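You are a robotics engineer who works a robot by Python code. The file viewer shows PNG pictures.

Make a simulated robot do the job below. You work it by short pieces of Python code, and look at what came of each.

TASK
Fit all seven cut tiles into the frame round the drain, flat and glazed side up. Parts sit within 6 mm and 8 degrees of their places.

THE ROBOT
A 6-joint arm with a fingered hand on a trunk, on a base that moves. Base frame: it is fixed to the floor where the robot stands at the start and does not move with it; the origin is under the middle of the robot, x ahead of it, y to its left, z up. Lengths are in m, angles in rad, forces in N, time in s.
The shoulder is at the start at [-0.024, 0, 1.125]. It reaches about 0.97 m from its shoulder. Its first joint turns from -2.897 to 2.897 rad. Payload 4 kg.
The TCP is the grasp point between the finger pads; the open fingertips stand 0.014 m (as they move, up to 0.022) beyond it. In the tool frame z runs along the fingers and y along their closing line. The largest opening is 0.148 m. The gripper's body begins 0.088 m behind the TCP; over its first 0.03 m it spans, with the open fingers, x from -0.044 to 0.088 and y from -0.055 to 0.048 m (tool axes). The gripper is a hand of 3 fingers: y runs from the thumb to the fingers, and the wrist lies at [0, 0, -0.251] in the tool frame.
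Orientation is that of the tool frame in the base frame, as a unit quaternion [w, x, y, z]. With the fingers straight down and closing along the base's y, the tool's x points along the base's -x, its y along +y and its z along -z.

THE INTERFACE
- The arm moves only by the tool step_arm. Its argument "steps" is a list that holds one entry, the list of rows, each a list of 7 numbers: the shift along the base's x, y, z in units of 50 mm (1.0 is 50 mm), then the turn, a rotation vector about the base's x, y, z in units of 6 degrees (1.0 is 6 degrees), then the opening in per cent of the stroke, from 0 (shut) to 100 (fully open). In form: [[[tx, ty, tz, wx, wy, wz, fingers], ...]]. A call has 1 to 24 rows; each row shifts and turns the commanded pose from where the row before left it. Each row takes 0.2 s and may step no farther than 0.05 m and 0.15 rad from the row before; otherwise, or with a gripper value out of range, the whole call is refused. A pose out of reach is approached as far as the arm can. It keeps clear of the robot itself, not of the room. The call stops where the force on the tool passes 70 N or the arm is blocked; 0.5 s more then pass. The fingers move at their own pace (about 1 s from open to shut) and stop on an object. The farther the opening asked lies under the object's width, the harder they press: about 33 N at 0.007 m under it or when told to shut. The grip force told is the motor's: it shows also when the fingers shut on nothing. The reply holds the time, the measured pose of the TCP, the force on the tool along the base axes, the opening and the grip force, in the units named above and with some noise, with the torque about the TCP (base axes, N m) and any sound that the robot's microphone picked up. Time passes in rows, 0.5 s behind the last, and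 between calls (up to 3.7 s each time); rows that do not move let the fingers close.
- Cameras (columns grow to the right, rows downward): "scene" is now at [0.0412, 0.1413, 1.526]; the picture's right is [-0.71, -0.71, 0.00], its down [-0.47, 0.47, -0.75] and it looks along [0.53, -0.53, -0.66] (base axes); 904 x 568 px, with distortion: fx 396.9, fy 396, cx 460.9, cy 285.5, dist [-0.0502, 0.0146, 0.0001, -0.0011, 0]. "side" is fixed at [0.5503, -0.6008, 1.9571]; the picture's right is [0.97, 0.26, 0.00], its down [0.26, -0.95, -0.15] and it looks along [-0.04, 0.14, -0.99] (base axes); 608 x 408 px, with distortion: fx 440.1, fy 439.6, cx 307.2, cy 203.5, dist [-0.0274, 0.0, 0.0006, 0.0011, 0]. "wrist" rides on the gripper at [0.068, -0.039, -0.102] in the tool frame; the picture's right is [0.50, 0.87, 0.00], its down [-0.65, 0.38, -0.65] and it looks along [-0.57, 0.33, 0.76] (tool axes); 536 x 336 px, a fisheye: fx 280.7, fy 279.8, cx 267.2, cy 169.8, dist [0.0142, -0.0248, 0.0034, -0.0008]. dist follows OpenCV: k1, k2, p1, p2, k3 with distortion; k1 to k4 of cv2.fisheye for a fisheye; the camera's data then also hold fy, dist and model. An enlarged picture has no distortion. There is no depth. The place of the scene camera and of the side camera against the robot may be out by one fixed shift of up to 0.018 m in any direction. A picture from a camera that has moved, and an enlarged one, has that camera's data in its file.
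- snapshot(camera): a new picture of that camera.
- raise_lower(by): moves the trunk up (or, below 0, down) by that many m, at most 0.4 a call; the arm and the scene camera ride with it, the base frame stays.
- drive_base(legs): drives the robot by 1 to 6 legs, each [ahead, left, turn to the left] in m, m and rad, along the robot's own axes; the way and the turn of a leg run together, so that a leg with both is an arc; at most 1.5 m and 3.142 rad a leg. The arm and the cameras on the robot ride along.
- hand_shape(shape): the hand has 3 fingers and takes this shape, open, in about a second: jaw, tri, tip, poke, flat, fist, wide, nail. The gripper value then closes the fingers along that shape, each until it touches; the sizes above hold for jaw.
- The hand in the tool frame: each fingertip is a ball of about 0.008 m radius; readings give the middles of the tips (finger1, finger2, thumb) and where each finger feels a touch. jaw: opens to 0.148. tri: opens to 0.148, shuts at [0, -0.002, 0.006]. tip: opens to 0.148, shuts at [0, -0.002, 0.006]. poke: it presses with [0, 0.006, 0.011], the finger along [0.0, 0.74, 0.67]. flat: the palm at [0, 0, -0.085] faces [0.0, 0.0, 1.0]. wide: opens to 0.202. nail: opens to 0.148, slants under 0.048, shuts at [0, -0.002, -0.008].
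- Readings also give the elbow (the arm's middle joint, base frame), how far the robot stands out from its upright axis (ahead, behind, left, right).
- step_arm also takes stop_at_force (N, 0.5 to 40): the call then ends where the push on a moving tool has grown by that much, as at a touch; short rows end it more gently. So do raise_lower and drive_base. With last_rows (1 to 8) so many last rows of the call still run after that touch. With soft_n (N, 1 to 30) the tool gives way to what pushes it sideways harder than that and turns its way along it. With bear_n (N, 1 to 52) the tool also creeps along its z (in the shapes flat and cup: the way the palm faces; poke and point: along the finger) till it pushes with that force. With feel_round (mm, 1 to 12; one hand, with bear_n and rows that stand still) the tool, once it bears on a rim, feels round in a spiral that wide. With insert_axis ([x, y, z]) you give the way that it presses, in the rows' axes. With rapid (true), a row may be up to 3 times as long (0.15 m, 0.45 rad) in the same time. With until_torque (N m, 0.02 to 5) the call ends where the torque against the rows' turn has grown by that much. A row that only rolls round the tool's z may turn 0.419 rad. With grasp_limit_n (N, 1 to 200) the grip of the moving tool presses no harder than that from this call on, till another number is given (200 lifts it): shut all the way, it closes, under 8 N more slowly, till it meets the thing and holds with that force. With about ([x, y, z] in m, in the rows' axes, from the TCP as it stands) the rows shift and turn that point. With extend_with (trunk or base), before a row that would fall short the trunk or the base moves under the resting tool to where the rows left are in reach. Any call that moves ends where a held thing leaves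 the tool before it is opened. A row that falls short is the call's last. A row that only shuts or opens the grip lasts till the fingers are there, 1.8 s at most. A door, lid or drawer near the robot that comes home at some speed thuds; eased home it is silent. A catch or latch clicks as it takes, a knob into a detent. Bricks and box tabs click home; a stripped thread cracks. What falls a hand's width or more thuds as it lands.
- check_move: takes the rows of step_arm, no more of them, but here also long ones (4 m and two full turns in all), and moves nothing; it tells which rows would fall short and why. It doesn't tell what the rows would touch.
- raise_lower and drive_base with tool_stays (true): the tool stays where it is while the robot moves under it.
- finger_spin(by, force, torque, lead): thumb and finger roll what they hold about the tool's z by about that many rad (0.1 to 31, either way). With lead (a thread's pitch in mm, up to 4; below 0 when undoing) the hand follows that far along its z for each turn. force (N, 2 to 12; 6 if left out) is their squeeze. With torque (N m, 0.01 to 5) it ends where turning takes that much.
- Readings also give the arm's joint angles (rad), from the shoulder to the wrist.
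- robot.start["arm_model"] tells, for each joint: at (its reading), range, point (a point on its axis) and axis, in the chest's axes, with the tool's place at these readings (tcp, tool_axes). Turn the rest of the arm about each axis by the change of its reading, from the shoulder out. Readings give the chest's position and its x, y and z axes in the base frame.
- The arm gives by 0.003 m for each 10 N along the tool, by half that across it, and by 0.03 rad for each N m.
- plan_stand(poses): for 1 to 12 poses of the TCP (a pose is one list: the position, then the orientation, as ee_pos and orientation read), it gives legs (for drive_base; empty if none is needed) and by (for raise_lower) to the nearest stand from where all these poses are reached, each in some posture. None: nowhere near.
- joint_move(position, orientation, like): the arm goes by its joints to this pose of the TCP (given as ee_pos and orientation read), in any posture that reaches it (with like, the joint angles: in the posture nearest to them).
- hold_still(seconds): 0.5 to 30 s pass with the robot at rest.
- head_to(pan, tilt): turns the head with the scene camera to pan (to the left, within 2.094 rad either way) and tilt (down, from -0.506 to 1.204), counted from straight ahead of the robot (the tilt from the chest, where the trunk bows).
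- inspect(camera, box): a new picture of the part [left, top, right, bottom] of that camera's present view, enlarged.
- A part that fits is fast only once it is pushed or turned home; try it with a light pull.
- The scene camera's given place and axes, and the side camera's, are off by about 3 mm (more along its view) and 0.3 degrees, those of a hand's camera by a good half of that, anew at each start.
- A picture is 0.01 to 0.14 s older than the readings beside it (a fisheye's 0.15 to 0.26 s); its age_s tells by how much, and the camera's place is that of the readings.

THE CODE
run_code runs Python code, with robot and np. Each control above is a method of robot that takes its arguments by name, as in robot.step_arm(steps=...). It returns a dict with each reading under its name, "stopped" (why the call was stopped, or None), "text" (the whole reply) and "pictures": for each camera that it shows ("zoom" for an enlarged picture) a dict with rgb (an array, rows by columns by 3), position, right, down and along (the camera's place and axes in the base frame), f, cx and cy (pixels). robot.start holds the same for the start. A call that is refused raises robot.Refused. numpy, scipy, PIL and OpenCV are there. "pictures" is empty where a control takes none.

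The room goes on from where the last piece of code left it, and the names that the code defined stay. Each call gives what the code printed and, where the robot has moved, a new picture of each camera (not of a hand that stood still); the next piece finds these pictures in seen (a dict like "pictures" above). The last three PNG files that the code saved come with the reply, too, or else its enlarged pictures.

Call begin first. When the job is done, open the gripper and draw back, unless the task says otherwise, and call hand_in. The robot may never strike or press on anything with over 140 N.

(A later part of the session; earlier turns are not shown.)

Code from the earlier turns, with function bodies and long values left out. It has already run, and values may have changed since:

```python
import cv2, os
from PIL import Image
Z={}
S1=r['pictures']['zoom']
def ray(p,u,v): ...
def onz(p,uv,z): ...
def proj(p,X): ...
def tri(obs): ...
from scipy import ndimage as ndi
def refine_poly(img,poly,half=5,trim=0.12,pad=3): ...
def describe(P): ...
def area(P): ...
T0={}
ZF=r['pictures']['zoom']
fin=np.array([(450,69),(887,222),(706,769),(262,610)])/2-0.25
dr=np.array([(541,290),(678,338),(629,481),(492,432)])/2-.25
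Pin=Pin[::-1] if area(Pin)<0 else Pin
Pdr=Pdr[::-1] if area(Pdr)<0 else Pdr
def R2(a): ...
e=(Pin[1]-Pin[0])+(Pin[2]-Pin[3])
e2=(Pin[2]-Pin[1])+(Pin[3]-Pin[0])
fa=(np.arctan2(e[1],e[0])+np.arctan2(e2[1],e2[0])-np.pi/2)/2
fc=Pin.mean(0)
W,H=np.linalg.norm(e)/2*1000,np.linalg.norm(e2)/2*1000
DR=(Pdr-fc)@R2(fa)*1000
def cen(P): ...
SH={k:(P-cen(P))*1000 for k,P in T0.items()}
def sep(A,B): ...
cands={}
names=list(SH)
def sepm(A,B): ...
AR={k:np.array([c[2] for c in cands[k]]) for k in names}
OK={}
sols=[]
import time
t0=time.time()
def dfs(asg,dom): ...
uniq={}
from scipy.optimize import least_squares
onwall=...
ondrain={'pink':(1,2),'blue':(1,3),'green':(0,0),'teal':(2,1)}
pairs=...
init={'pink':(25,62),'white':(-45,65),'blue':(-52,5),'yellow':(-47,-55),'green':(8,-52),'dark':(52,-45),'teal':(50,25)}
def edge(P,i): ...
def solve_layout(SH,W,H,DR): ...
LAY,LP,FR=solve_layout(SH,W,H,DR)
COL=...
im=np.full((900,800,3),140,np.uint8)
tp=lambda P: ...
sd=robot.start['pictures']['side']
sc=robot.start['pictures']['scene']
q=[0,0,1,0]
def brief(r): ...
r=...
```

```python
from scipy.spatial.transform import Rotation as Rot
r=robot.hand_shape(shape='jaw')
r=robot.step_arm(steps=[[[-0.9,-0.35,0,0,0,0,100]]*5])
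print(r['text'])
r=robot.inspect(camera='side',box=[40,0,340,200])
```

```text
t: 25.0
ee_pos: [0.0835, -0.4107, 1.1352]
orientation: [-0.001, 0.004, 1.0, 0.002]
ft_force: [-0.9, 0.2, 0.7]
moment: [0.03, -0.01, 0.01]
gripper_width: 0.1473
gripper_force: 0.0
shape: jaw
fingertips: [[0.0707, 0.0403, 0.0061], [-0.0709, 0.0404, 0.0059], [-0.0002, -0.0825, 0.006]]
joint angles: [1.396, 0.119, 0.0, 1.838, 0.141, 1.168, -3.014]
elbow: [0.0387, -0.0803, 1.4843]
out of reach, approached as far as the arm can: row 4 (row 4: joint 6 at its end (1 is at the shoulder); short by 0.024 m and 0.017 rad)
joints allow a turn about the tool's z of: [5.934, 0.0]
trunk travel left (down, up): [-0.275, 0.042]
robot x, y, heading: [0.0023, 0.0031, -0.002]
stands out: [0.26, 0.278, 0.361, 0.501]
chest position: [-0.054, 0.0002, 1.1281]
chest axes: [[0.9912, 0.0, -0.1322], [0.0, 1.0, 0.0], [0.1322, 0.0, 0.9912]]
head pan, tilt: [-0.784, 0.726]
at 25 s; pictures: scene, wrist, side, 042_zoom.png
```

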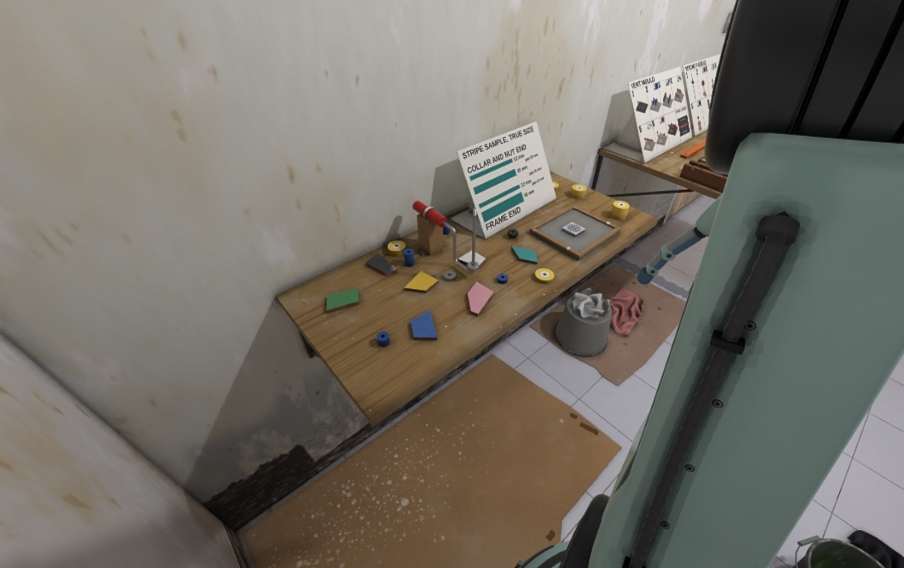

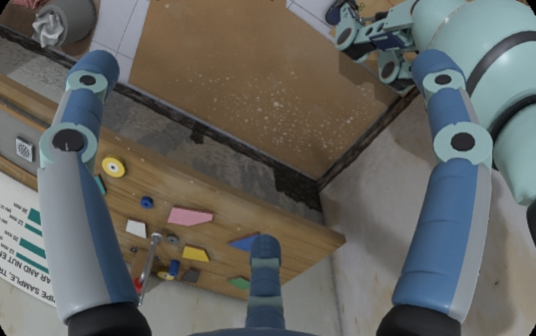

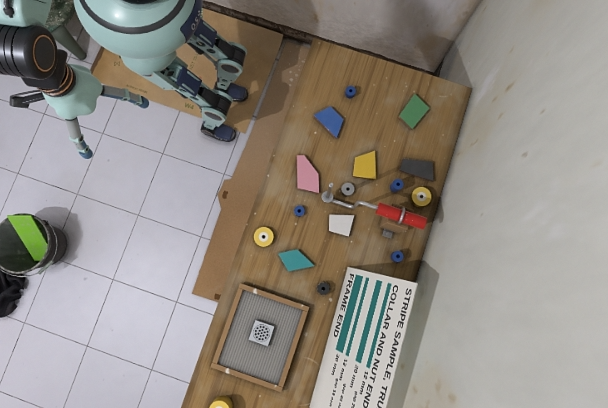

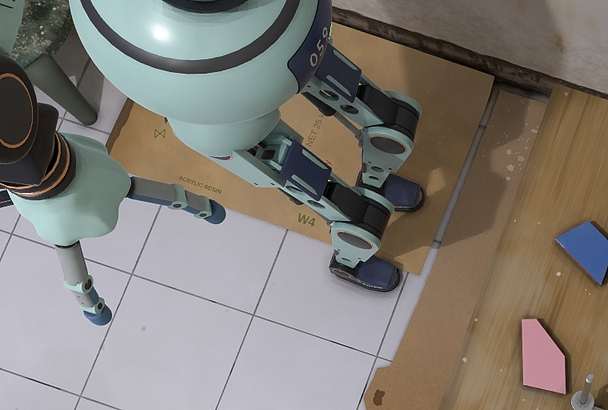

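```python
R0=np.diag([-1.,1,-1])
def Rz(a): return Rot.from_rotvec([0,0,a]).as_matrix()
def Rq(q): return Rot.from_quat([q[1],q[2],q[3],q[0]]).as_matrix()
ST={'r':None,'g':100}
def upd(r): ST['r']=r;return r
def cur():
    r=ST['r'];p=np.array(r['ee_pos']);R=Rq(r['orientation'])
    M=R@R0.T;y=np.arctan2(M[1,0]-M[0,1],M[0,0]+M[1,1])
    j=r['joint angles'];est=-1.614-j[0]+r['robot x, y, heading'][2]-j[6]
    y+=2*np.pi*np.round((est-y)/(2*np.pi))
    return p,y,R
def rows_to(pos,yaw=None,g=None,step=0.04,rstep=0.14,level=True):
    p,y,R=cur()
    if yaw is None: yaw=y
    if g is None: g=ST['g']
    d=np.array(pos,float)-p;dy=yaw-y
    tilt=Rot.from_matrix(Rz(y)@R0@R.T).as_rotvec() if level else np.zeros(3)
    n=int(max(1,np.ceil(np.linalg.norm(d)/step),np.ceil((abs(dy)+np.linalg.norm(tilt))/rstep)))
    rows=[]
    for i in range(n):
        w=np.array([0,0,dy/n])+Rz(dy*i/n)@tilt/n
        rows.append([*map(float,d/n/0.05),*map(float,w/np.radians(6)),float(g)])
    return rows
def run(rows,**kw):
    for i in range(0,len(rows),24):
        r=upd(robot.step_arm(steps=[rows[i:i+24]],**kw));ST['g']=rows[min(i+23,len(rows)-1)][6]
        if r['stopped'] or 'out of reach' in r['text']:
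            print('!!',r['stopped'],[l for l in r['text'].split('\n') if 'reach' in l]);ST['bad']=True;return r
    ST['bad']=False
    return r
def goto(pos,yaw=None,g=None,step=0.04,rstep=0.14,level=True,**kw):
    return run(rows_to(pos,yaw,g,step,rstep,level),**kw)
def state():
    r=ST['r'];p,y,R=cur()
    print('t',r['t'],'pos',p,'yaw %.1f'%np.degrees(y),'tilt',np.degrees(R[:2,2]).round(2),'F',r['ft_force'],'w',r['gripper_width'],'gf',r['gripper_force'],'j',r['joint angles'],'base',r['robot x, y, heading'])
upd(robot.hold_still(seconds=0.5));state()
goto([0.2,-0.3,1.16],np.radians(-90),g=60);state()
r=upd(robot.drive_base(legs=[[0.11,-0.47,0]]));print(r['text']);state()
```

```text
t 25.5 pos [ 0.0835 -0.4107  1.1352] yaw -0.5 tilt [-0.11  0.12] F [0.4, 0.0, 0.1] w 0.1473 gf 0.0 j [1.396, 0.119, 0.0, 1.838, 0.14, 1.168, -3.012] base [0.0023, 0.0031, -0.002]
t 28.2 pos [ 0.199  -0.2979  1.161 ] yaw -90.1 tilt [-0.57  0.08] F [0.8, 0.0, 0.0] w 0.09 gf 0.1 j [1.014, -0.077, 0.0, 1.937, 0.113, 1.218, -1.049] base [0.0023, 0.0031, -0.002]
t: 32.6
ee_pos: [0.3101, -0.7645, 1.1617]
orientation: [-0.005, 0.705, 0.709, -0.001]
ft_force: [-0.8, -0.1, 0.5]
moment: [-0.02, 0.03, 0.0]
gripper_width: 0.09
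gripper_force: 0.1
shape: jaw
fingertips: [[0.0452, 0.0262, 0.0066], [-0.0448, 0.0262, 0.0062], [-0.0011, -0.0532, 0.0072]]
joint angles: [1.016, -0.077, 0.0, 1.937, 0.117, 1.22, -1.054]
elbow: [0.1413, -0.4753, 1.4976]
trunk travel left (down, up): [-0.275, 0.042]
robot x, y, heading: [0.112, -0.467, 0.003]
stands out: [0.26, 0.278, 0.359, 0.372]
chest position: [0.0559, -0.4686, 1.1314]
chest axes: [[0.9912, 0.0031, -0.1322], [-0.003, 1.0, 0.0009], [0.1322, -0.0005, 0.9912]]
head pan, tilt: [-0.784, 0.726]
t 32.6 pos [ 0.3101 -0.7645  1.1617] yaw -89.7 tilt [-0.49  0.32] F [-0.8, -0.1, 0.5] w 0.09 gf 0.1 j [1.016, -0.077, 0.0, 1.937, 0.117, 1.22, -1.054] base [0.112, -0.467, 0.003]
at 33 s; pictures: scene, wrist, side
```

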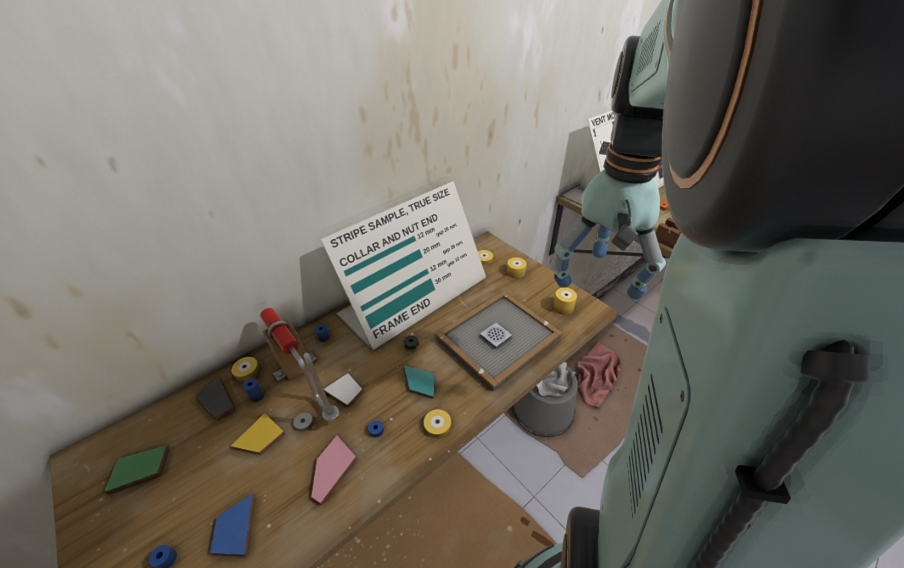

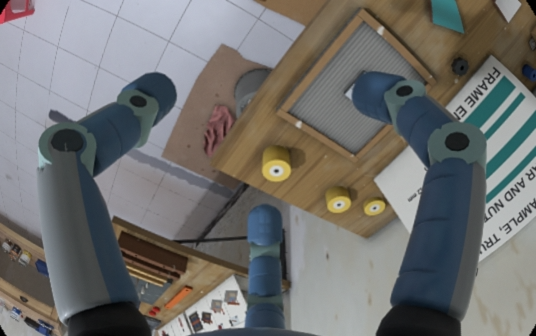

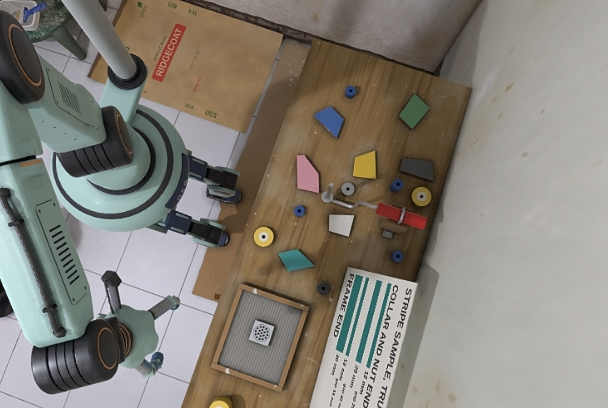

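```python
def settle(pos,yaw,g=None,n=2):
    for i in range(n):
        p,y,R=cur()
        if np.linalg.norm(p-pos)<0.0004 and abs(y-yaw)<0.003 and np.linalg.norm(R[:2,2])<0.004: break
        goto(pos,yaw,g)
def wshot(box=None):
    if box is None: r=robot.snapshot(camera='wrist');p=r['pictures']['wrist']
    else: r=robot.inspect(camera='wrist',box=[int(b) for b in box]);p=r['pictures']['zoom']
    p=dict(p);pp,y,R=cur();p['tcp']=pp;p['R']=R;p['yaw']=y
    return p
goto([0.48,-0.78,1.05],np.radians(-90),g=100)
goto([0.48,-0.78,0.93],np.radians(-90));settle([0.48,-0.78,0.93],np.radians(-90));state()
upd(robot.hold_still(seconds=0.5))
a=wshot();b=wshot([134,84,402,252]);c=wshot([20,10,516,326])
for p in (a,b,c): print({k:v for k,v in p.items() if k!='rgb'},p['rgb'].shape)
```

```text
t 37.1 pos [ 0.4784 -0.7793  0.9297] yaw -90.2 tilt [-0.08 -0.08] F [-0.1, 0.2, 0.1] w 0.1477 gf 0.0 j [0.688, 0.501, 0.0, 1.806, 0.12, 0.737, -0.77] base [0.112, -0.4666, 0.003]
{'position': array([ 0.4397, -0.7137,  1.0326]), 'right': array([ 0.8657,  0.5006, -0.0036]), 'down': array([ 0.3812, -0.6547,  0.6527]), 'along': array([ 0.3243, -0.5664, -0.7576]), 'f': 280.7, 'cx': 267.2, 'cy': 169.8, 'fy': 279.8, 'dist': array([ 0.0142, -0.0248,  0.0034, -0.0008]), 'model': 'fisheye', 'age_s': 0.187, 'tcp': array([ 0.4786, -0.7795,  0.9298]), 'R': array([[ 0.0028,  1.    , -0.0014],
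       [ 1.    , -0.0028, -0.0014],
       [-0.0014, -0.0014, -1.    ]]), 'yaw': np.float64(-1.573625179222429)} (336, 536, 3)
{'position': array([ 0.4397, -0.7137,  1.0326]), 'right': array([ 0.8657,  0.5006, -0.0036]), 'down': array([ 0.3812, -0.6547,  0.6527]), 'along': array([ 0.3243, -0.5664, -0.7576]), 'f': 501.2, 'cx': 265.9, 'cy': 271.6, 'age_s': 0.187, 'tcp': array([ 0.4786, -0.7795,  0.9298]), 'R': array([[ 0.0028,  1.    , -0.0014],
       [ 1.    , -0.0028, -0.0014],
       [-0.0014, -0.0014, -1.    ]]), 'yaw': np.float64(-1.573625179222429)} (536, 536, 3)
{'position': array([ 0.4397, -0.7137,  1.0326]), 'right': array([ 0.8657,  0.5006, -0.0036]), 'down': array([ 0.3812, -0.6547,  0.6527]), 'along': array([ 0.3243, -0.5664, -0.7576]), 'f': 176.8, 'cx': 265.9, 'cy': 270.7, 'age_s': 0.187, 'tcp': array([ 0.4786, -0.7795,  0.9298]), 'R': array([[ 0.0028,  1.    , -0.0014],
       [ 1.    , -0.0028, -0.0014],
       [-0.0014, -0.0014, -1.    ]]), 'yaw': np.float64(-1.573625179222429)} (536, 536, 3)
at 38 s; pictures: scene, wrist, side, 054_zoom.png, 055_zoom.png
```

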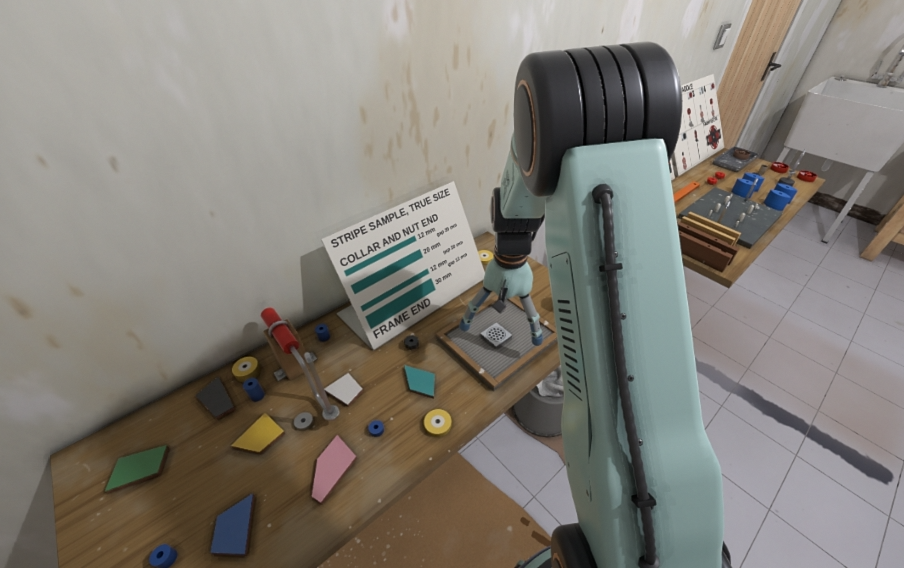

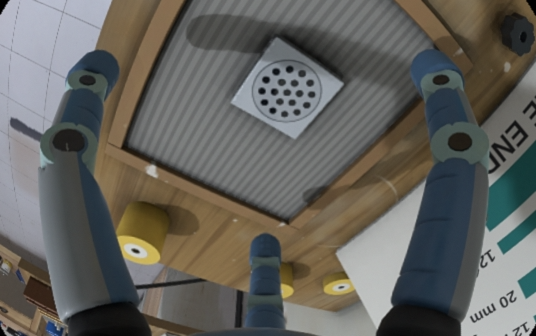

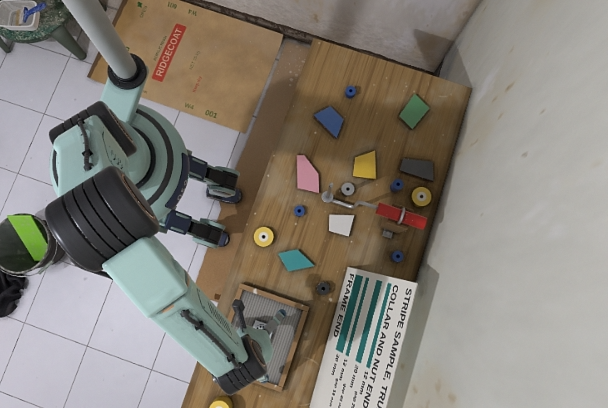

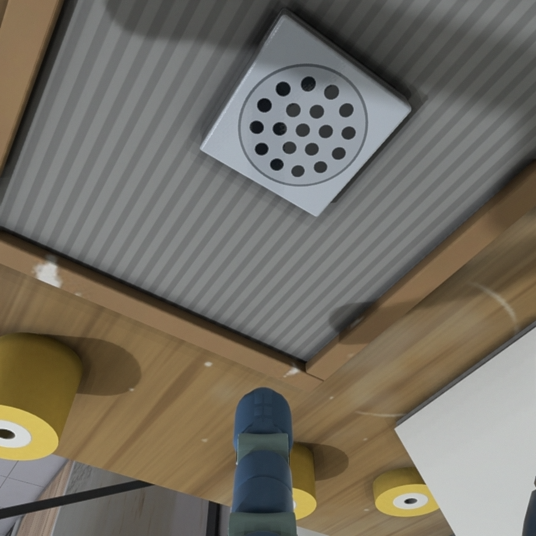

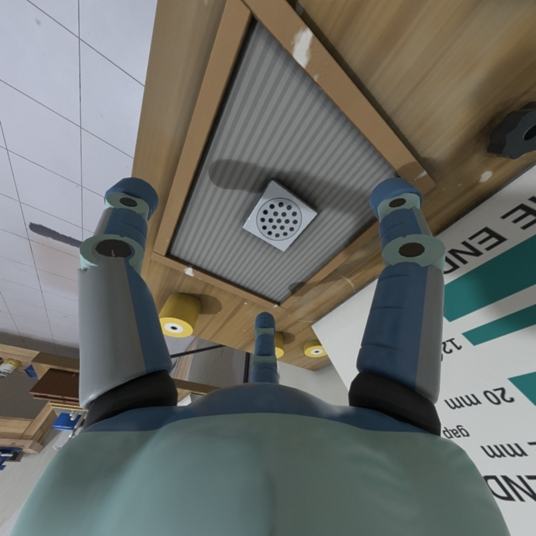

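```python
def nomcam():
    p,y,R=cur()
    return dict(position=p+R@CAMP,right=R@CAMR[:,0],down=R@CAMR[:,1],along=R@CAMR[:,2],f=280.7,fy=279.8,cx=267.2,cy=169.8,dist=a['dist'],model='fisheye')
CAMP=a['R'].T@(a['position']-a['tcp']);CAMR=a['R'].T@np.stack([a['right'],a['down'],a['along']],1)
print(CAMP,CAMR)
def wzoom(P,margin=12):
    uv=proj(nomcam(),P);lo=uv.min(0)-margin;hi=uv.max(0)+margin
    c=(lo+hi)/2;h=(hi-lo).max()/2
    return wshot([max(0,c[0]-h),max(0,c[1]-h),min(536,c[0]+h),min(336,c[1]+h)])
DRW=np.c_[Pdr+[-0.008,0.003],np.full(4,0.891)]
print(onz(b,[(303,130)],0.891),Pdr.mean(0))
CAL=[]
for pos,yw in [([0.48,-0.78,0.93],-90),([0.48,-0.78,0.925],-30),([0.48,-0.78,0.925],20),([0.46,-0.76,0.98],-20),([0.48,-0.80,0.98],-120),([0.48,-0.78,0.925],-150),([0.48,-0.78,0.925],-210),([0.47,-0.78,0.925],-270),([0.45,-0.76,0.96],-240)]:
    goto(pos,np.radians(yw));upd(robot.hold_still(seconds=0.6));state()
    if ST['bad']: break
    CAL.append(wzoom(DRW))
Image.fromarray(np.vstack([np.hstack([cv2.resize(c['rgb'],(400,400)) for c in CAL[i:i+3]]) for i in (0,3,6)])).save('a.png')
```

```text
[ 0.0655 -0.0392 -0.1028] [[ 0.5031 -0.6545 -0.5644]
 [ 0.8643  0.3821  0.327 ]
 [ 0.0017 -0.6523  0.7579]]
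[[ 0.4819 -0.7655  0.891 ]] [ 0.4856 -0.7738]
t 38.6 pos [ 0.48   -0.7789  0.9288] yaw -90.2 tilt [-0.08 -0.08] F [0.1, 0.3, -0.3] w 0.1477 gf 0.1 j [0.686, 0.504, 0.0, 1.801, 0.119, 0.738, -0.768] base [0.112, -0.4666, 0.003]
t 41.2 pos [ 0.4801 -0.7798  0.9258] yaw -29.7 tilt [-0.05  0.25] F [0.3, 0.3, 0.7] w 0.1477 gf 0.1 j [0.689, 0.513, 0.0, 1.796, 0.129, 0.738, -1.834] base [0.112, -0.4666, 0.003]
t 43.5 pos [ 0.4803 -0.7796  0.9255] yaw 19.9 tilt [0.09 0.13] F [-0.2, -0.3, 0.3] w 0.1477 gf 0.0 j [0.689, 0.513, 0.0, 1.799, 0.129, 0.731, -2.697] base [0.112, -0.4666, 0.003]
t 45.6 pos [ 0.4604 -0.7609  0.9794] yaw -20.0 tilt [-0.21 -0.54] F [0.2, 0.6, -0.7] w 0.1477 gf 0.1 j [0.689, 0.361, 0.0, 1.876, 0.106, 0.801, -1.979] base [0.112, -0.4666, 0.003]
t 49.1 pos [ 0.4795 -0.7992  0.9795] yaw -119.8 tilt [ 0.43 -0.28] F [-0.3, 0.2, -0.3] w 0.1477 gf 0.0 j [0.73, 0.449, 0.0, 1.73, 0.117, 0.862, -0.276] base [0.112, -0.4666, 0.003]
t 51.0 pos [ 0.4802 -0.7797  0.9245] yaw -149.9 tilt [-0.28  0.16] F [-0.4, 0.0, 0.2] w 0.1477 gf 0.0 j [0.689, 0.513, 0.0, 1.798, 0.124, 0.735, 0.271] base [0.112, -0.4666, 0.003]
t 53.7 pos [ 0.4796 -0.78    0.9245] yaw -210.4 tilt [ 0. -0.] F [0.6, 0.6, 1.0] w 0.1477 gf 0.2 j [0.689, 0.51, 0.0, 1.801, 0.124, 0.73, 1.326] base [0.112, -0.4666, 0.003]
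t 56.2 pos [ 0.4697 -0.7804  0.9276] yaw -269.7 tilt [-0.32 -0.33] F [0.8, -0.3, -0.2] w 0.1477 gf 0.0 j [0.7, 0.496, 0.0, 1.829, 0.119, 0.719, 2.356] base [0.112, -0.4666, 0.003]
t 57.9 pos [ 0.4512 -0.7609  0.9593] yaw -240.0 tilt [ 0.2  -0.11] F [0.0, 0.5, -0.3] w 0.1477 gf 0.0 j [0.702, 0.38, 0.0, 1.918, 0.127, 0.742, 1.831] base [0.112, -0.4666, 0.003]
at 58 s; pictures: scene, wrist, side, a.png
```

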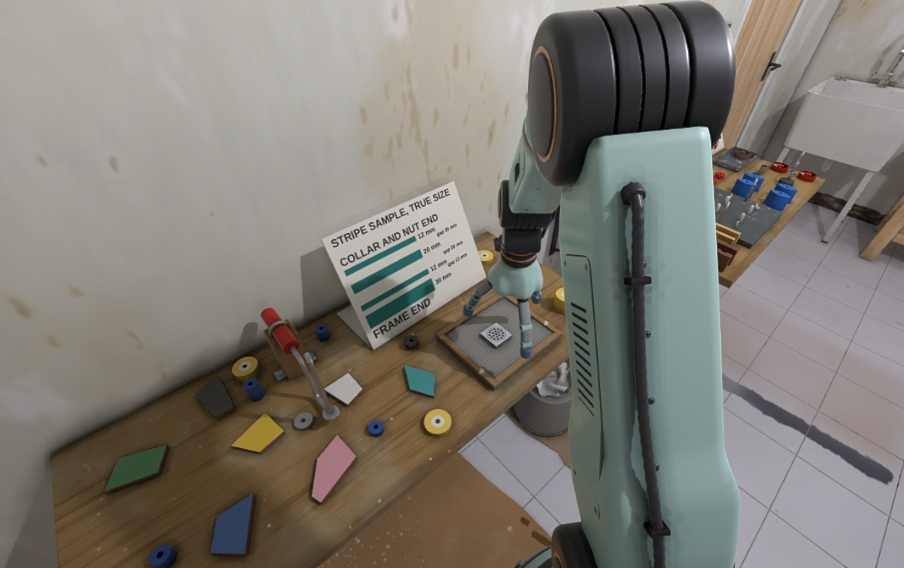

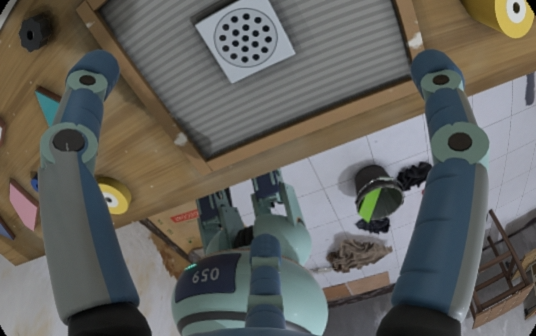

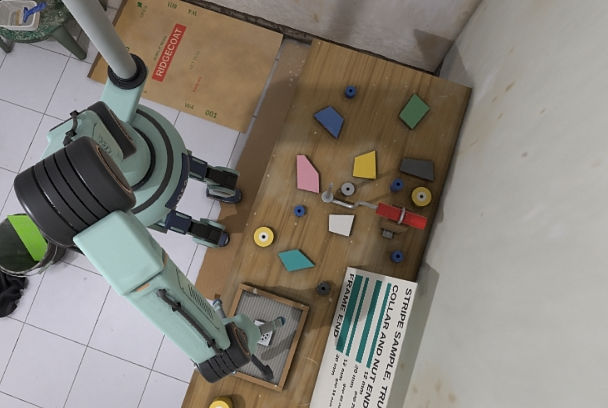

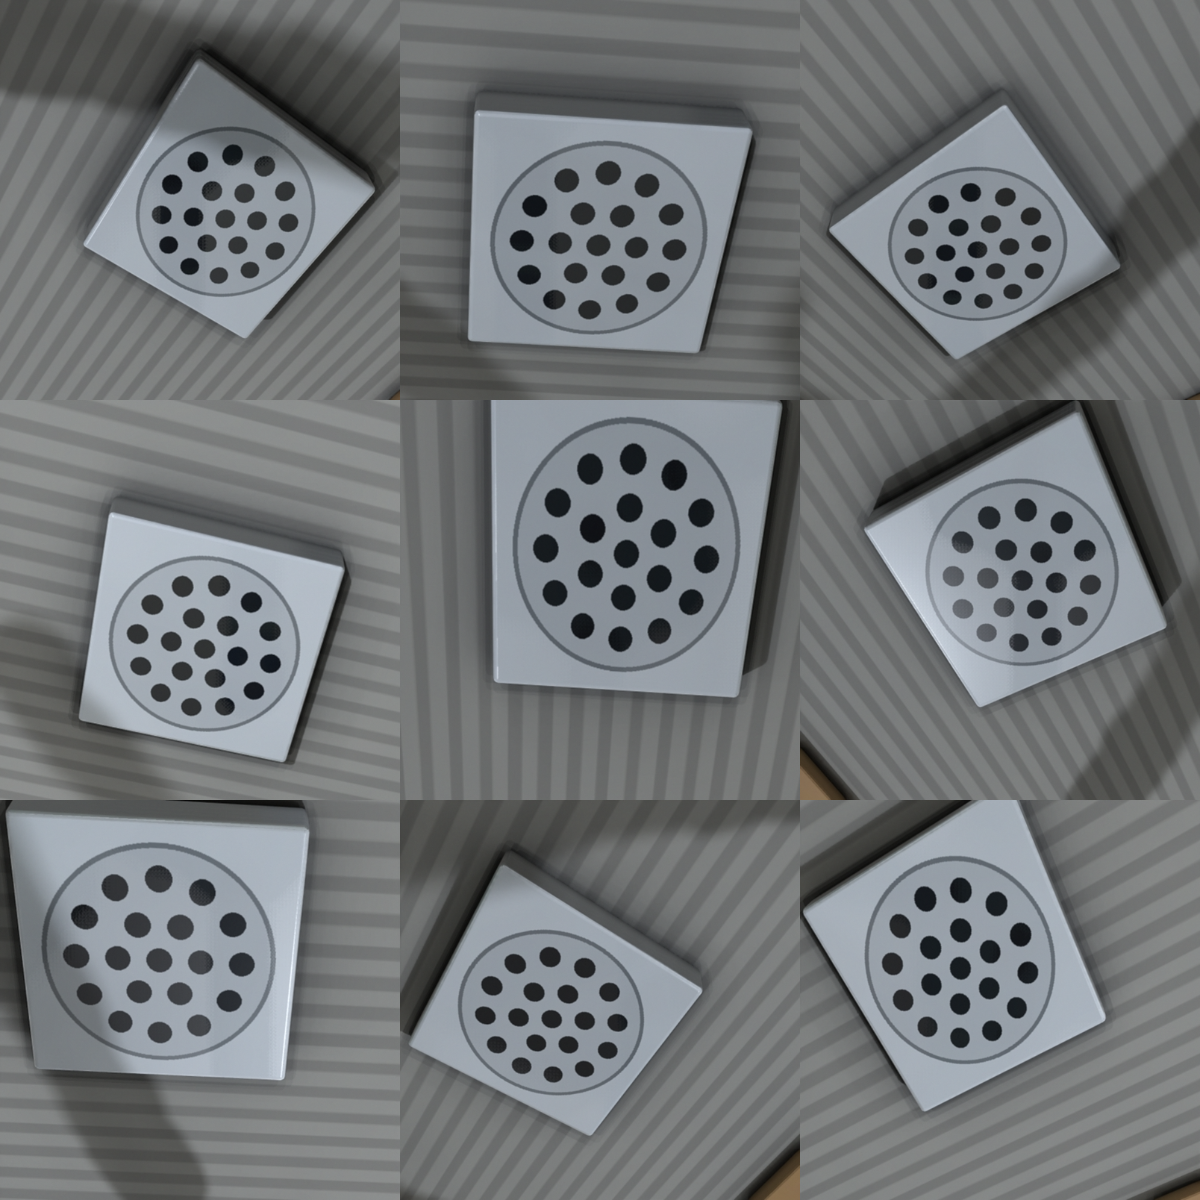

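```python
def dots(p):
    g=cv2.cvtColor(p['rgb'],cv2.COLOR_RGB2GRAY).astype(np.float32)
    bg=cv2.morphologyEx(cv2.GaussianBlur(g,(0,0),1),cv2.MORPH_CLOSE,np.ones((55,55),np.uint8))
    m=(g<0.62*bg).astype(np.uint8);m=cv2.morphologyEx(m,cv2.MORPH_OPEN,cv2.getStructuringElement(cv2.MORPH_ELLIPSE,(9,9)))
    n,lab,st,ce=cv2.connectedComponentsWithStats(m);out=[]
    for i in range(1,n):
        ys,xs=np.nonzero(lab==i)
        if not 60<len(xs)<2500: continue
        ev=np.linalg.eigvalsh(np.cov(np.stack([xs,ys])))
        if ev[1]/ev[0]<2.6 and len(xs)/(4*np.pi*np.sqrt(ev.prod()))>0.96: out.append(ce[i])
    return np.array(out)
def corrected(p,x):
    R=p['R'];dR=Rot.from_rotvec(R@x[3:6]).as_matrix();c=dict(p)
    c['position']=np.array(p['position'])+R@x[:3]
    for k in('right','down','along'): c[k]=dR@np.array(p[k])
    return c
D=[dots(c) for c in CAL];print([len(d) for d in D])
P0=onz(CAL[0],D[0],0.891)[:,:2];pat=P0-P0.mean(0)
obs=[]
for c,d in zip(CAL,D):
    P=onz(c,d,0.891)[:,:2];m=np.median(P,0);keep=np.linalg.norm(P-m,axis=1)<0.02;P=P[keep];d=d[keep]
    print(len(P),P.mean(0),np.linalg.norm(P-P.mean(0),axis=1).max(), c['R'].T@(c['position']-c['tcp']))
    idx=np.argmin(np.linalg.norm((P-P.mean(0))[:,None]-pat[None],axis=2),1);obs.append((c,d,idx))
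def res(x):
    X=np.c_[x[7:].reshape(-1,2),np.full(len(pat),x[6])];r=[]
    for c,d,idx in obs:
        cc=corrected(c,x);r.append(((proj(cc,X[idx])-d)/c['f']*np.linalg.norm(X.mean(0)-c['position'])*1000).ravel()/(0.2*np.sqrt(19)))
    r.append(x[:3]/0.002);r.append(x[3:6]/0.0035)
    return np.concatenate(r)
s=least_squares(res,np.r_[np.zeros(6),0.891,P0.ravel()],x_scale=0.001)
HE=s.x[:6];DOTS=np.c_[s.x[7:].reshape(-1,2),np.full(len(pat),s.x[6])]
cov=np.linalg.inv(s.jac.T@s.jac)
print('HE',HE*1000,np.sqrt(np.diag(cov))[:7]*1000,'centre',DOTS.mean(0))
for c,d,idx in obs: 
    e=onz(corrected(c,HE),d,s.x[6])-DOTS[idx];print((e.mean(0)*1000).round(2),(e.std(0)*1000).round(2))
```

```text
[19, 20, 24, 19, 20, 19, 19, 20, 23]
19 [ 0.482  -0.7643] 0.013787121542089475 [ 0.0661 -0.0388 -0.1029]
19 [ 0.4803 -0.7696] 0.013748701917353608 [ 0.0658 -0.0406 -0.1022]
19 [ 0.4822 -0.7735] 0.013709821063630875 [ 0.0685 -0.0414 -0.1012]
19 [ 0.48   -0.7692] 0.013946998891661691 [ 0.0684 -0.0415 -0.102 ]
19 [ 0.4846 -0.7638] 0.013909783650848271 [ 0.0662 -0.0375 -0.1019]
19 [ 0.4875 -0.7636] 0.013692849506850995 [ 0.0663 -0.037  -0.102 ]
19 [ 0.4909 -0.7673] 0.013672841976797363 [ 0.0686 -0.0379 -0.1029]
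19 [ 0.4884 -0.7724] 0.013719284861520383 [ 0.0693 -0.0389 -0.1006]
19 [ 0.4884 -0.7679] 0.013839844154628404 [ 0.0678 -0.0383 -0.1018]
HE [ 1.3072  0.0635 -0.342  -7.3519 -7.9902 -0.2816] [0.5262 0.5079 1.9725 2.3677 2.2623 2.7816 2.0403] centre [ 0.4858 -0.7673  0.8828]
[ 0.01 -0.32  0.  ] [0.06 0.07 0.  ]
[ 0.28 -0.3   0.  ] [0.08 0.02 0.  ]
[-0.5  -0.35  0.  ] [0.04 0.06 0.  ]
[-0.09 -0.2   0.  ] [0.06 0.01 0.  ]
[0.28 0.57 0.  ] [0.05 0.03 0.  ]
[ 0.23 -0.46  0.  ] [0.14 0.04 0.  ]
[ 0.1 -0.1  0. ] [0.03 0.04 0.  ]
[-0.03  0.03  0.  ] [0.05 0.05 0.  ]
[-0.22  0.56  0.  ] [0.03 0.05 0.  ]
at 58 s; pictures: none, as the robot has not moved
```

```python
for c in CAL:
    M=c['R'].T@np.stack([c['right'],c['down'],c['along']],1);print((Rot.from_matrix(M@CAMR.T).as_rotvec()*1000).round(1))
def touch(maxd=0.03,f=2.0,st=0.0015):
    n=int(np.ceil(maxd/st));rows=[[0,0,-st/0.05,0,0,0,ST['g']]]*n
    for i in range(0,n,24):
        r=upd(robot.step_arm(steps=[rows[i:i+24]],stop_at_force=f))
        if r['stopped']: break
    return r
goto([0.485,-0.78,0.96],np.radians(-90),g=12)
for nm,xy in (('drain',(0.4858,-0.7660)),('bed',(0.485,-0.83)),('table',(0.46,-0.645))):
    goto([*xy,0.93],np.radians(-90));goto([*xy,0.908 if nm=='drain' else 0.9],np.radians(-90))
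    r=touch(0.036);print(nm,r['stopped'],r['ee_pos'],r['ft_force'],r['fingertips'])
    r=upd(robot.hold_still(seconds=0.5));print(r['ee_pos'],r['ft_force'],[l for l in r['text'].split('\n') if 'touch' in l or 'mean' in l])
    p=wshot();print('cam',p['position']-p['tcp'])
    goto([*xy,0.93],np.radians(-90))
```

```text
[-0.3 -2.5  0.2]
[-1.5 -1.   0.5]
[-3.2 -1.5  4. ]
[-4.9 -0.2  3.4]
[ 0.3 -0.6  4.9]
[-4.1 -1.4  4.3]
[-3.  -0.   2.4]
[-2.3 -1.1  4.8]
[-1.9 -2.6  4.9]
drain stopped in row 9: the force on the tool changed by as much as was asked; the commanded pose now lies on the row's line, as far along as the tool got [0.4864, -0.7668, 0.8976] [1.5, -0.4, 0.2] [[0.0142, 0.0081, 0.0062], [-0.0138, 0.0078, 0.0046], [-0.0006, -0.0171, 0.006]]
[0.4875, -0.767, 0.8987] [-0.4, 1.0, 0.3] ['mean force: [-0.07, 0.35, 0.12]']
cam [-0.0406  0.0662  0.1009]
bed stopped in row 9: the force on the tool changed by as much as was asked; the commanded pose now lies on the row's line, as far along as the tool got [0.485, -0.8304, 0.8869] [0.4, -0.5, 0.2] [[0.0142, 0.0081, 0.0062], [-0.0138, 0.0078, 0.0046], [-0.0006, -0.0171, 0.006]]
[0.485, -0.8304, 0.8868] [0.3, 0.1, -0.3] ['mean force: [-0.3, 0.04, 0.19]']
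cam [-0.0405  0.0654  0.1029]
table stopped in row 14: the force on the tool changed by as much as was asked; the commanded pose now lies on the row's line, as far along as the tool got [0.4591, -0.6472, 0.8822] [0.1, 1.3, 0.6] [[0.0142, 0.0081, 0.0062], [-0.0134, 0.008, 0.006], [0.0005, -0.0172, 0.0062]]
[0.4593, -0.6471, 0.8823] [0.1, 0.9, 1.1] ['mean force: [-0.26, 1.63, 0.77]', 'touch: [-, [-0.0264, 0.0121, 0.005], -]']
cam [-0.0404  0.066   0.1023]
at 79 s; pictures: scene, wrist, side
```

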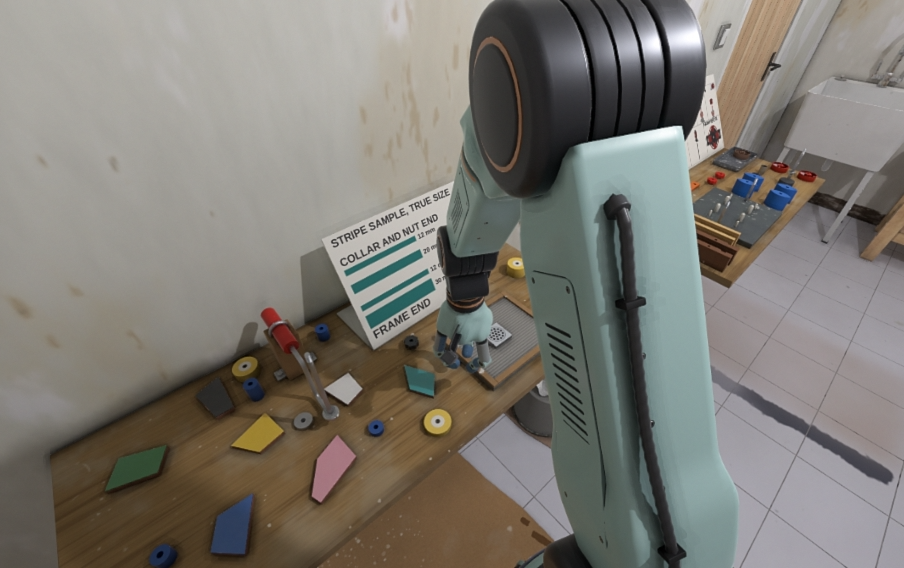

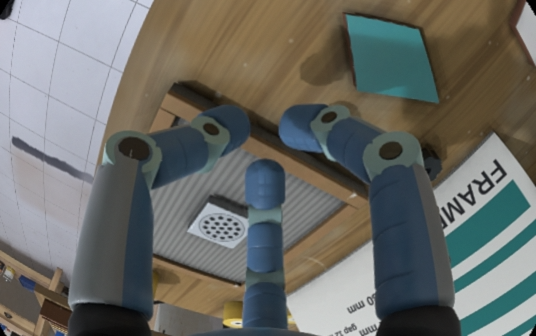

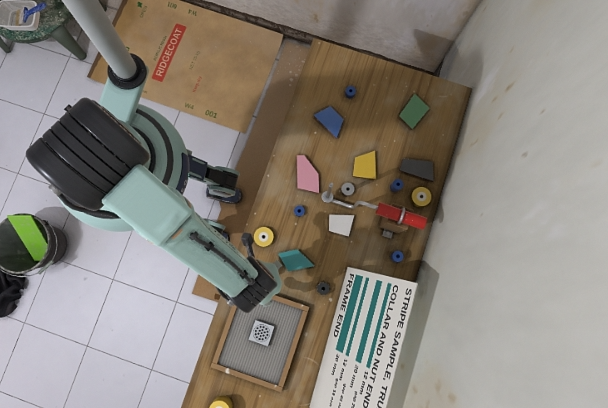

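```python
def wz(P,margin=12): return corrected(wzoom(P,margin),HE)
def ws(box=None): return corrected(wshot(box),HE)
dc=DOTS.mean(0)
fc2=fc-Pdr.mean(0)+dc[:2]
def f2w(P,z,fc_=None,fa_=None):
    P=np.array(P,float).reshape(-1,2)
    return np.c_[P/1000@R2(fa if fa_ is None else fa_).T+(fc2 if fc_ is None else fc_),np.full(len(P),z)]
FV=[]
for pos,yw in [([0.50,-0.75,0.97],-90),([0.50,-0.78,0.97],-10),([0.46,-0.76,0.97],-170),([0.47,-0.80,0.97],-260)]:
    goto(pos,np.radians(yw),g=100);upd(robot.hold_still(seconds=0.6))
    FV.append(ws([100,0,436,336]))
def rect(p,c,z,size=0.24,n=720,ang=0):
    s=(np.arange(n)-(n-1)/2)/n*size
    U,V=np.meshgrid(s,-s);XY=np.stack([U.ravel(),V.ravel()],1)@R2(ang).T+np.array(c)[:2]
    X=np.c_[XY,np.full(n*n,z)]
    uv=proj(p,X).astype(np.float32).reshape(n,n,2)
    uv[((X-p['position'])@p['along']<0.01).reshape(n,n)]=-10
    im=cv2.remap(p['rgb'],uv[...,0],uv[...,1],cv2.INTER_CUBIC)
    f=lambda P:((np.array(P)[:,:2]-np.array(c)[:2])@R2(ang)*[1,-1]/size*n+(n-1)/2)
    return im,f
def draw(im,pts,col=(255,0,0),closed=True):
    cv2.polylines(im,[np.round(np.array(pts)*16).astype(np.int32)],closed,col,1,cv2.LINE_AA,4)
ims=[]
for p in FV:
    im,f=rect(p,fc2,0.879,n=600,ang=fa);draw(im,f(f2w(FR,0.879)));ims.append(im)
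Image.fromarray(np.vstack([np.hstack(ims[:2]),np.hstack(ims[2:])])).save('a.png')
```

```text
at 92 s; pictures: scene, wrist, side, a.png
```

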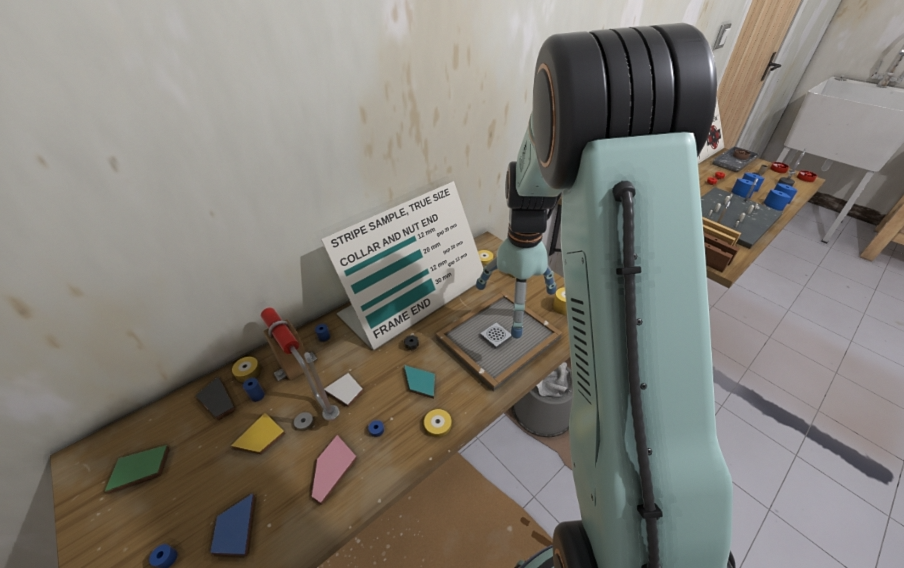

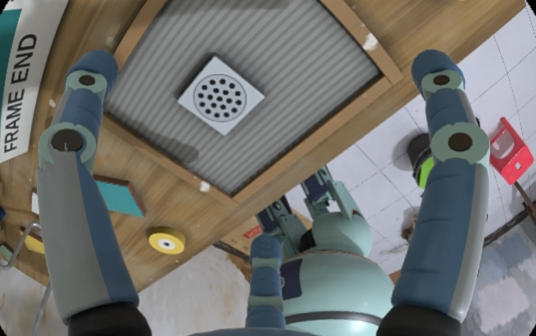

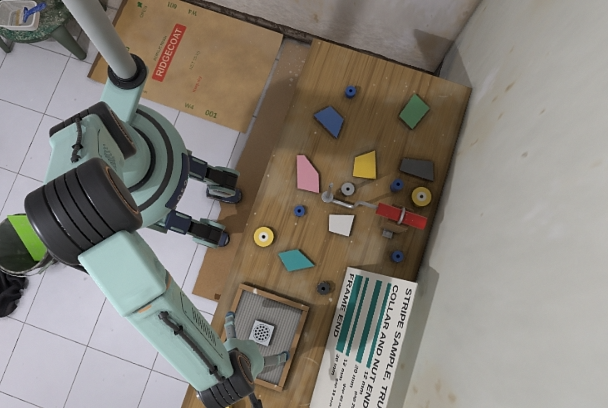

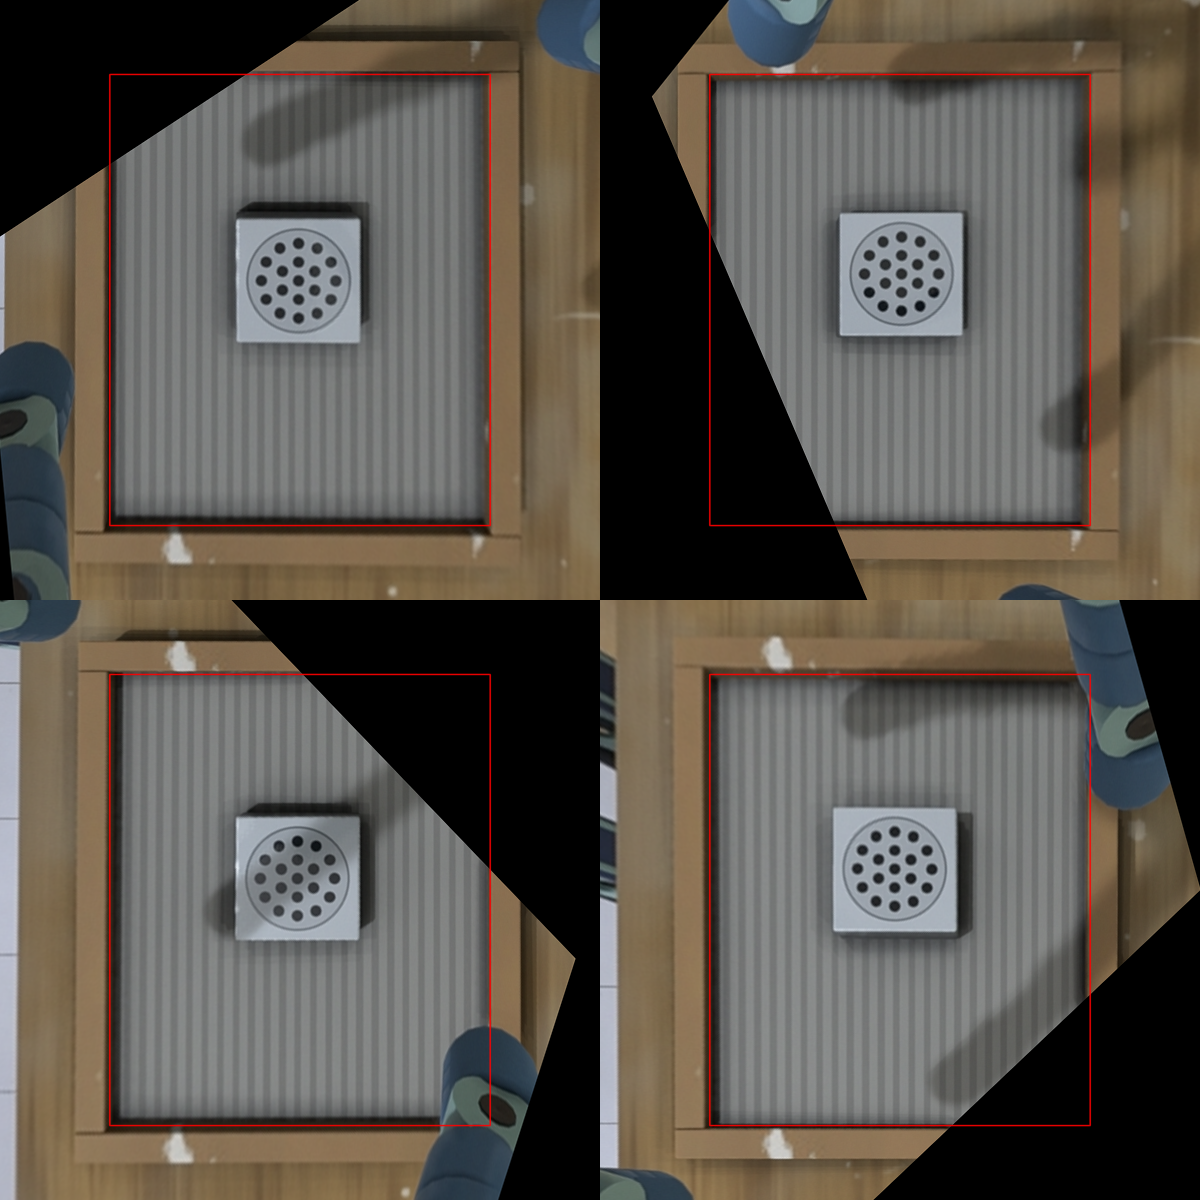

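```python
def blob(p,uvg,rad=22):
    im,f=rect(p,fc2,0.881,n=1200,ang=fa)
    u,v=int(uvg[0]*2),int(uvg[1]*2);w=im[v-rad*2:v+rad*2,u-rad*2:u+rad*2].astype(float)
    m=(w[...,2]>125)&(w[...,2]>0.8*w[...,0])&(w[...,0]>w[...,2]*1.0)
    lab,n=ndi.label(m)
    if n==0: return None
    i=np.argmax(np.bincount(lab.ravel())[1:])+1;ys,xs=np.nonzero(lab==i)
    c=np.array([xs.mean()+u-rad*2,ys.mean()+v-rad*2])
    xy=((c-599.5)/1200*0.24*[1,-1])@R2(fa).T+fc2
    return proj(p,[[*xy,0.881]])[0],len(xs)
SPL={}
for nm,g,vs in (('TL',(179,56),[2,3]),('BL',(177,547),[0,2,3]),('BR',(477,542),[0,1]),('TR',(477,50),[0,1])):
    o=[]
    for i in vs:
        bb=blob(FV[i],g)
        if bb is not None: o.append((FV[i],bb[0]));print(nm,i,bb[1])
    if len(o)>1: SPL[nm]=tri(o)[0];print(nm,tri(o))
for p in FV:
    d=dots(dict(rgb=cv2.resize(p['rgb'],None,fx=2,fy=2,interpolation=cv2.INTER_CUBIC)))/2-0.25
    P=onz(p,d,DOTS[0,2]);k=np.linalg.norm(P-dc,axis=1)<0.018;print(k.sum(),(P[k].mean(0)-dc)*1000)
```

```text
TL 2 2317
TL 3 2594
TL (array([ 0.4437, -0.678 ,  0.8805]), [np.float64(0.0006035225270542792), np.float64(0.000603522527054321)])
BL 0 2285
BL 2 2448
BL 3 2422
BL (array([ 0.431 , -0.8726,  0.8806]), [np.float64(0.0006082469122784089), np.float64(0.00040069703797896594), np.float64(0.0003306341463985372)])
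BR 0 331
BR 1 322
BR (array([ 0.5489, -0.8749,  0.8818]), [np.float64(0.00045928436799593246), np.float64(0.00045928436799583537)])
19 [-0.8719 -0.539   0.    ]
19 [-0.2599 -0.3715  0.    ]
19 [-0.0675 -0.118   0.    ]
19 [-0.945   0.5952  0.    ]
at 92 s; pictures: none, as the robot has not moved
```

```python
goto([0.40,-0.62,1.12],np.radians(-90));goto([0.30,-0.25,1.16],np.radians(-90))
upd(robot.hold_still(seconds=0.5))
r=robot.inspect(camera='side',box=[185,283,335,393]);ZF2=r['pictures']['zoom']
r=robot.inspect(camera='side',box=[214,300,310,364]);ZD=r['pictures']['zoom']
def shifted(p,s): 
    c=dict(p);c['position']=np.array(p['position'])+s;return c
s0=np.array([0,0.006,-0.004])
d=dots(dict(rgb=cv2.resize(ZD['rgb'],None,fx=2,fy=2,interpolation=cv2.INTER_CUBIC)))/2-.25
P=onz(shifted(ZD,s0),d,dc[2]);k=np.linalg.norm(P-dc,axis=1)<0.019;print(k.sum(),P[k].mean(0)-dc);dcu=d[k].mean(0)
ob=[(ZD,dcu,dc)]
for nm,g in (('TL',(179,56)),('BL',(177,547)),('BR',(477,542))):
    bb=blob(shifted(ZF2,s0),g);ob.append((ZF2,bb[0],SPL[nm]))
def res(s): return np.concatenate([(onz(shifted(p,s),[uv],X[2])[0]-X)[:2]*1000 for p,uv,X in ob])
s=least_squares(res,s0,x_scale=.001);print(s.x,s.fun);SS=s.x
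im,f=rect(shifted(ZF2,SS),fc2,0.881,n=1200,ang=fa);draw(im,f(f2w(FR,0.881)));Image.fromarray(im).save('a.png')
```

```text
19 [-0.0005 -0.0011 -0.    ]
[ 0.0001  0.0072 -0.0017] [-0.5207 -0.2813 -0.5606 -0.1741  0.2456  0.0013  0.8357  0.454 ]
at 100 s; pictures: scene, wrist, side, a.png
```

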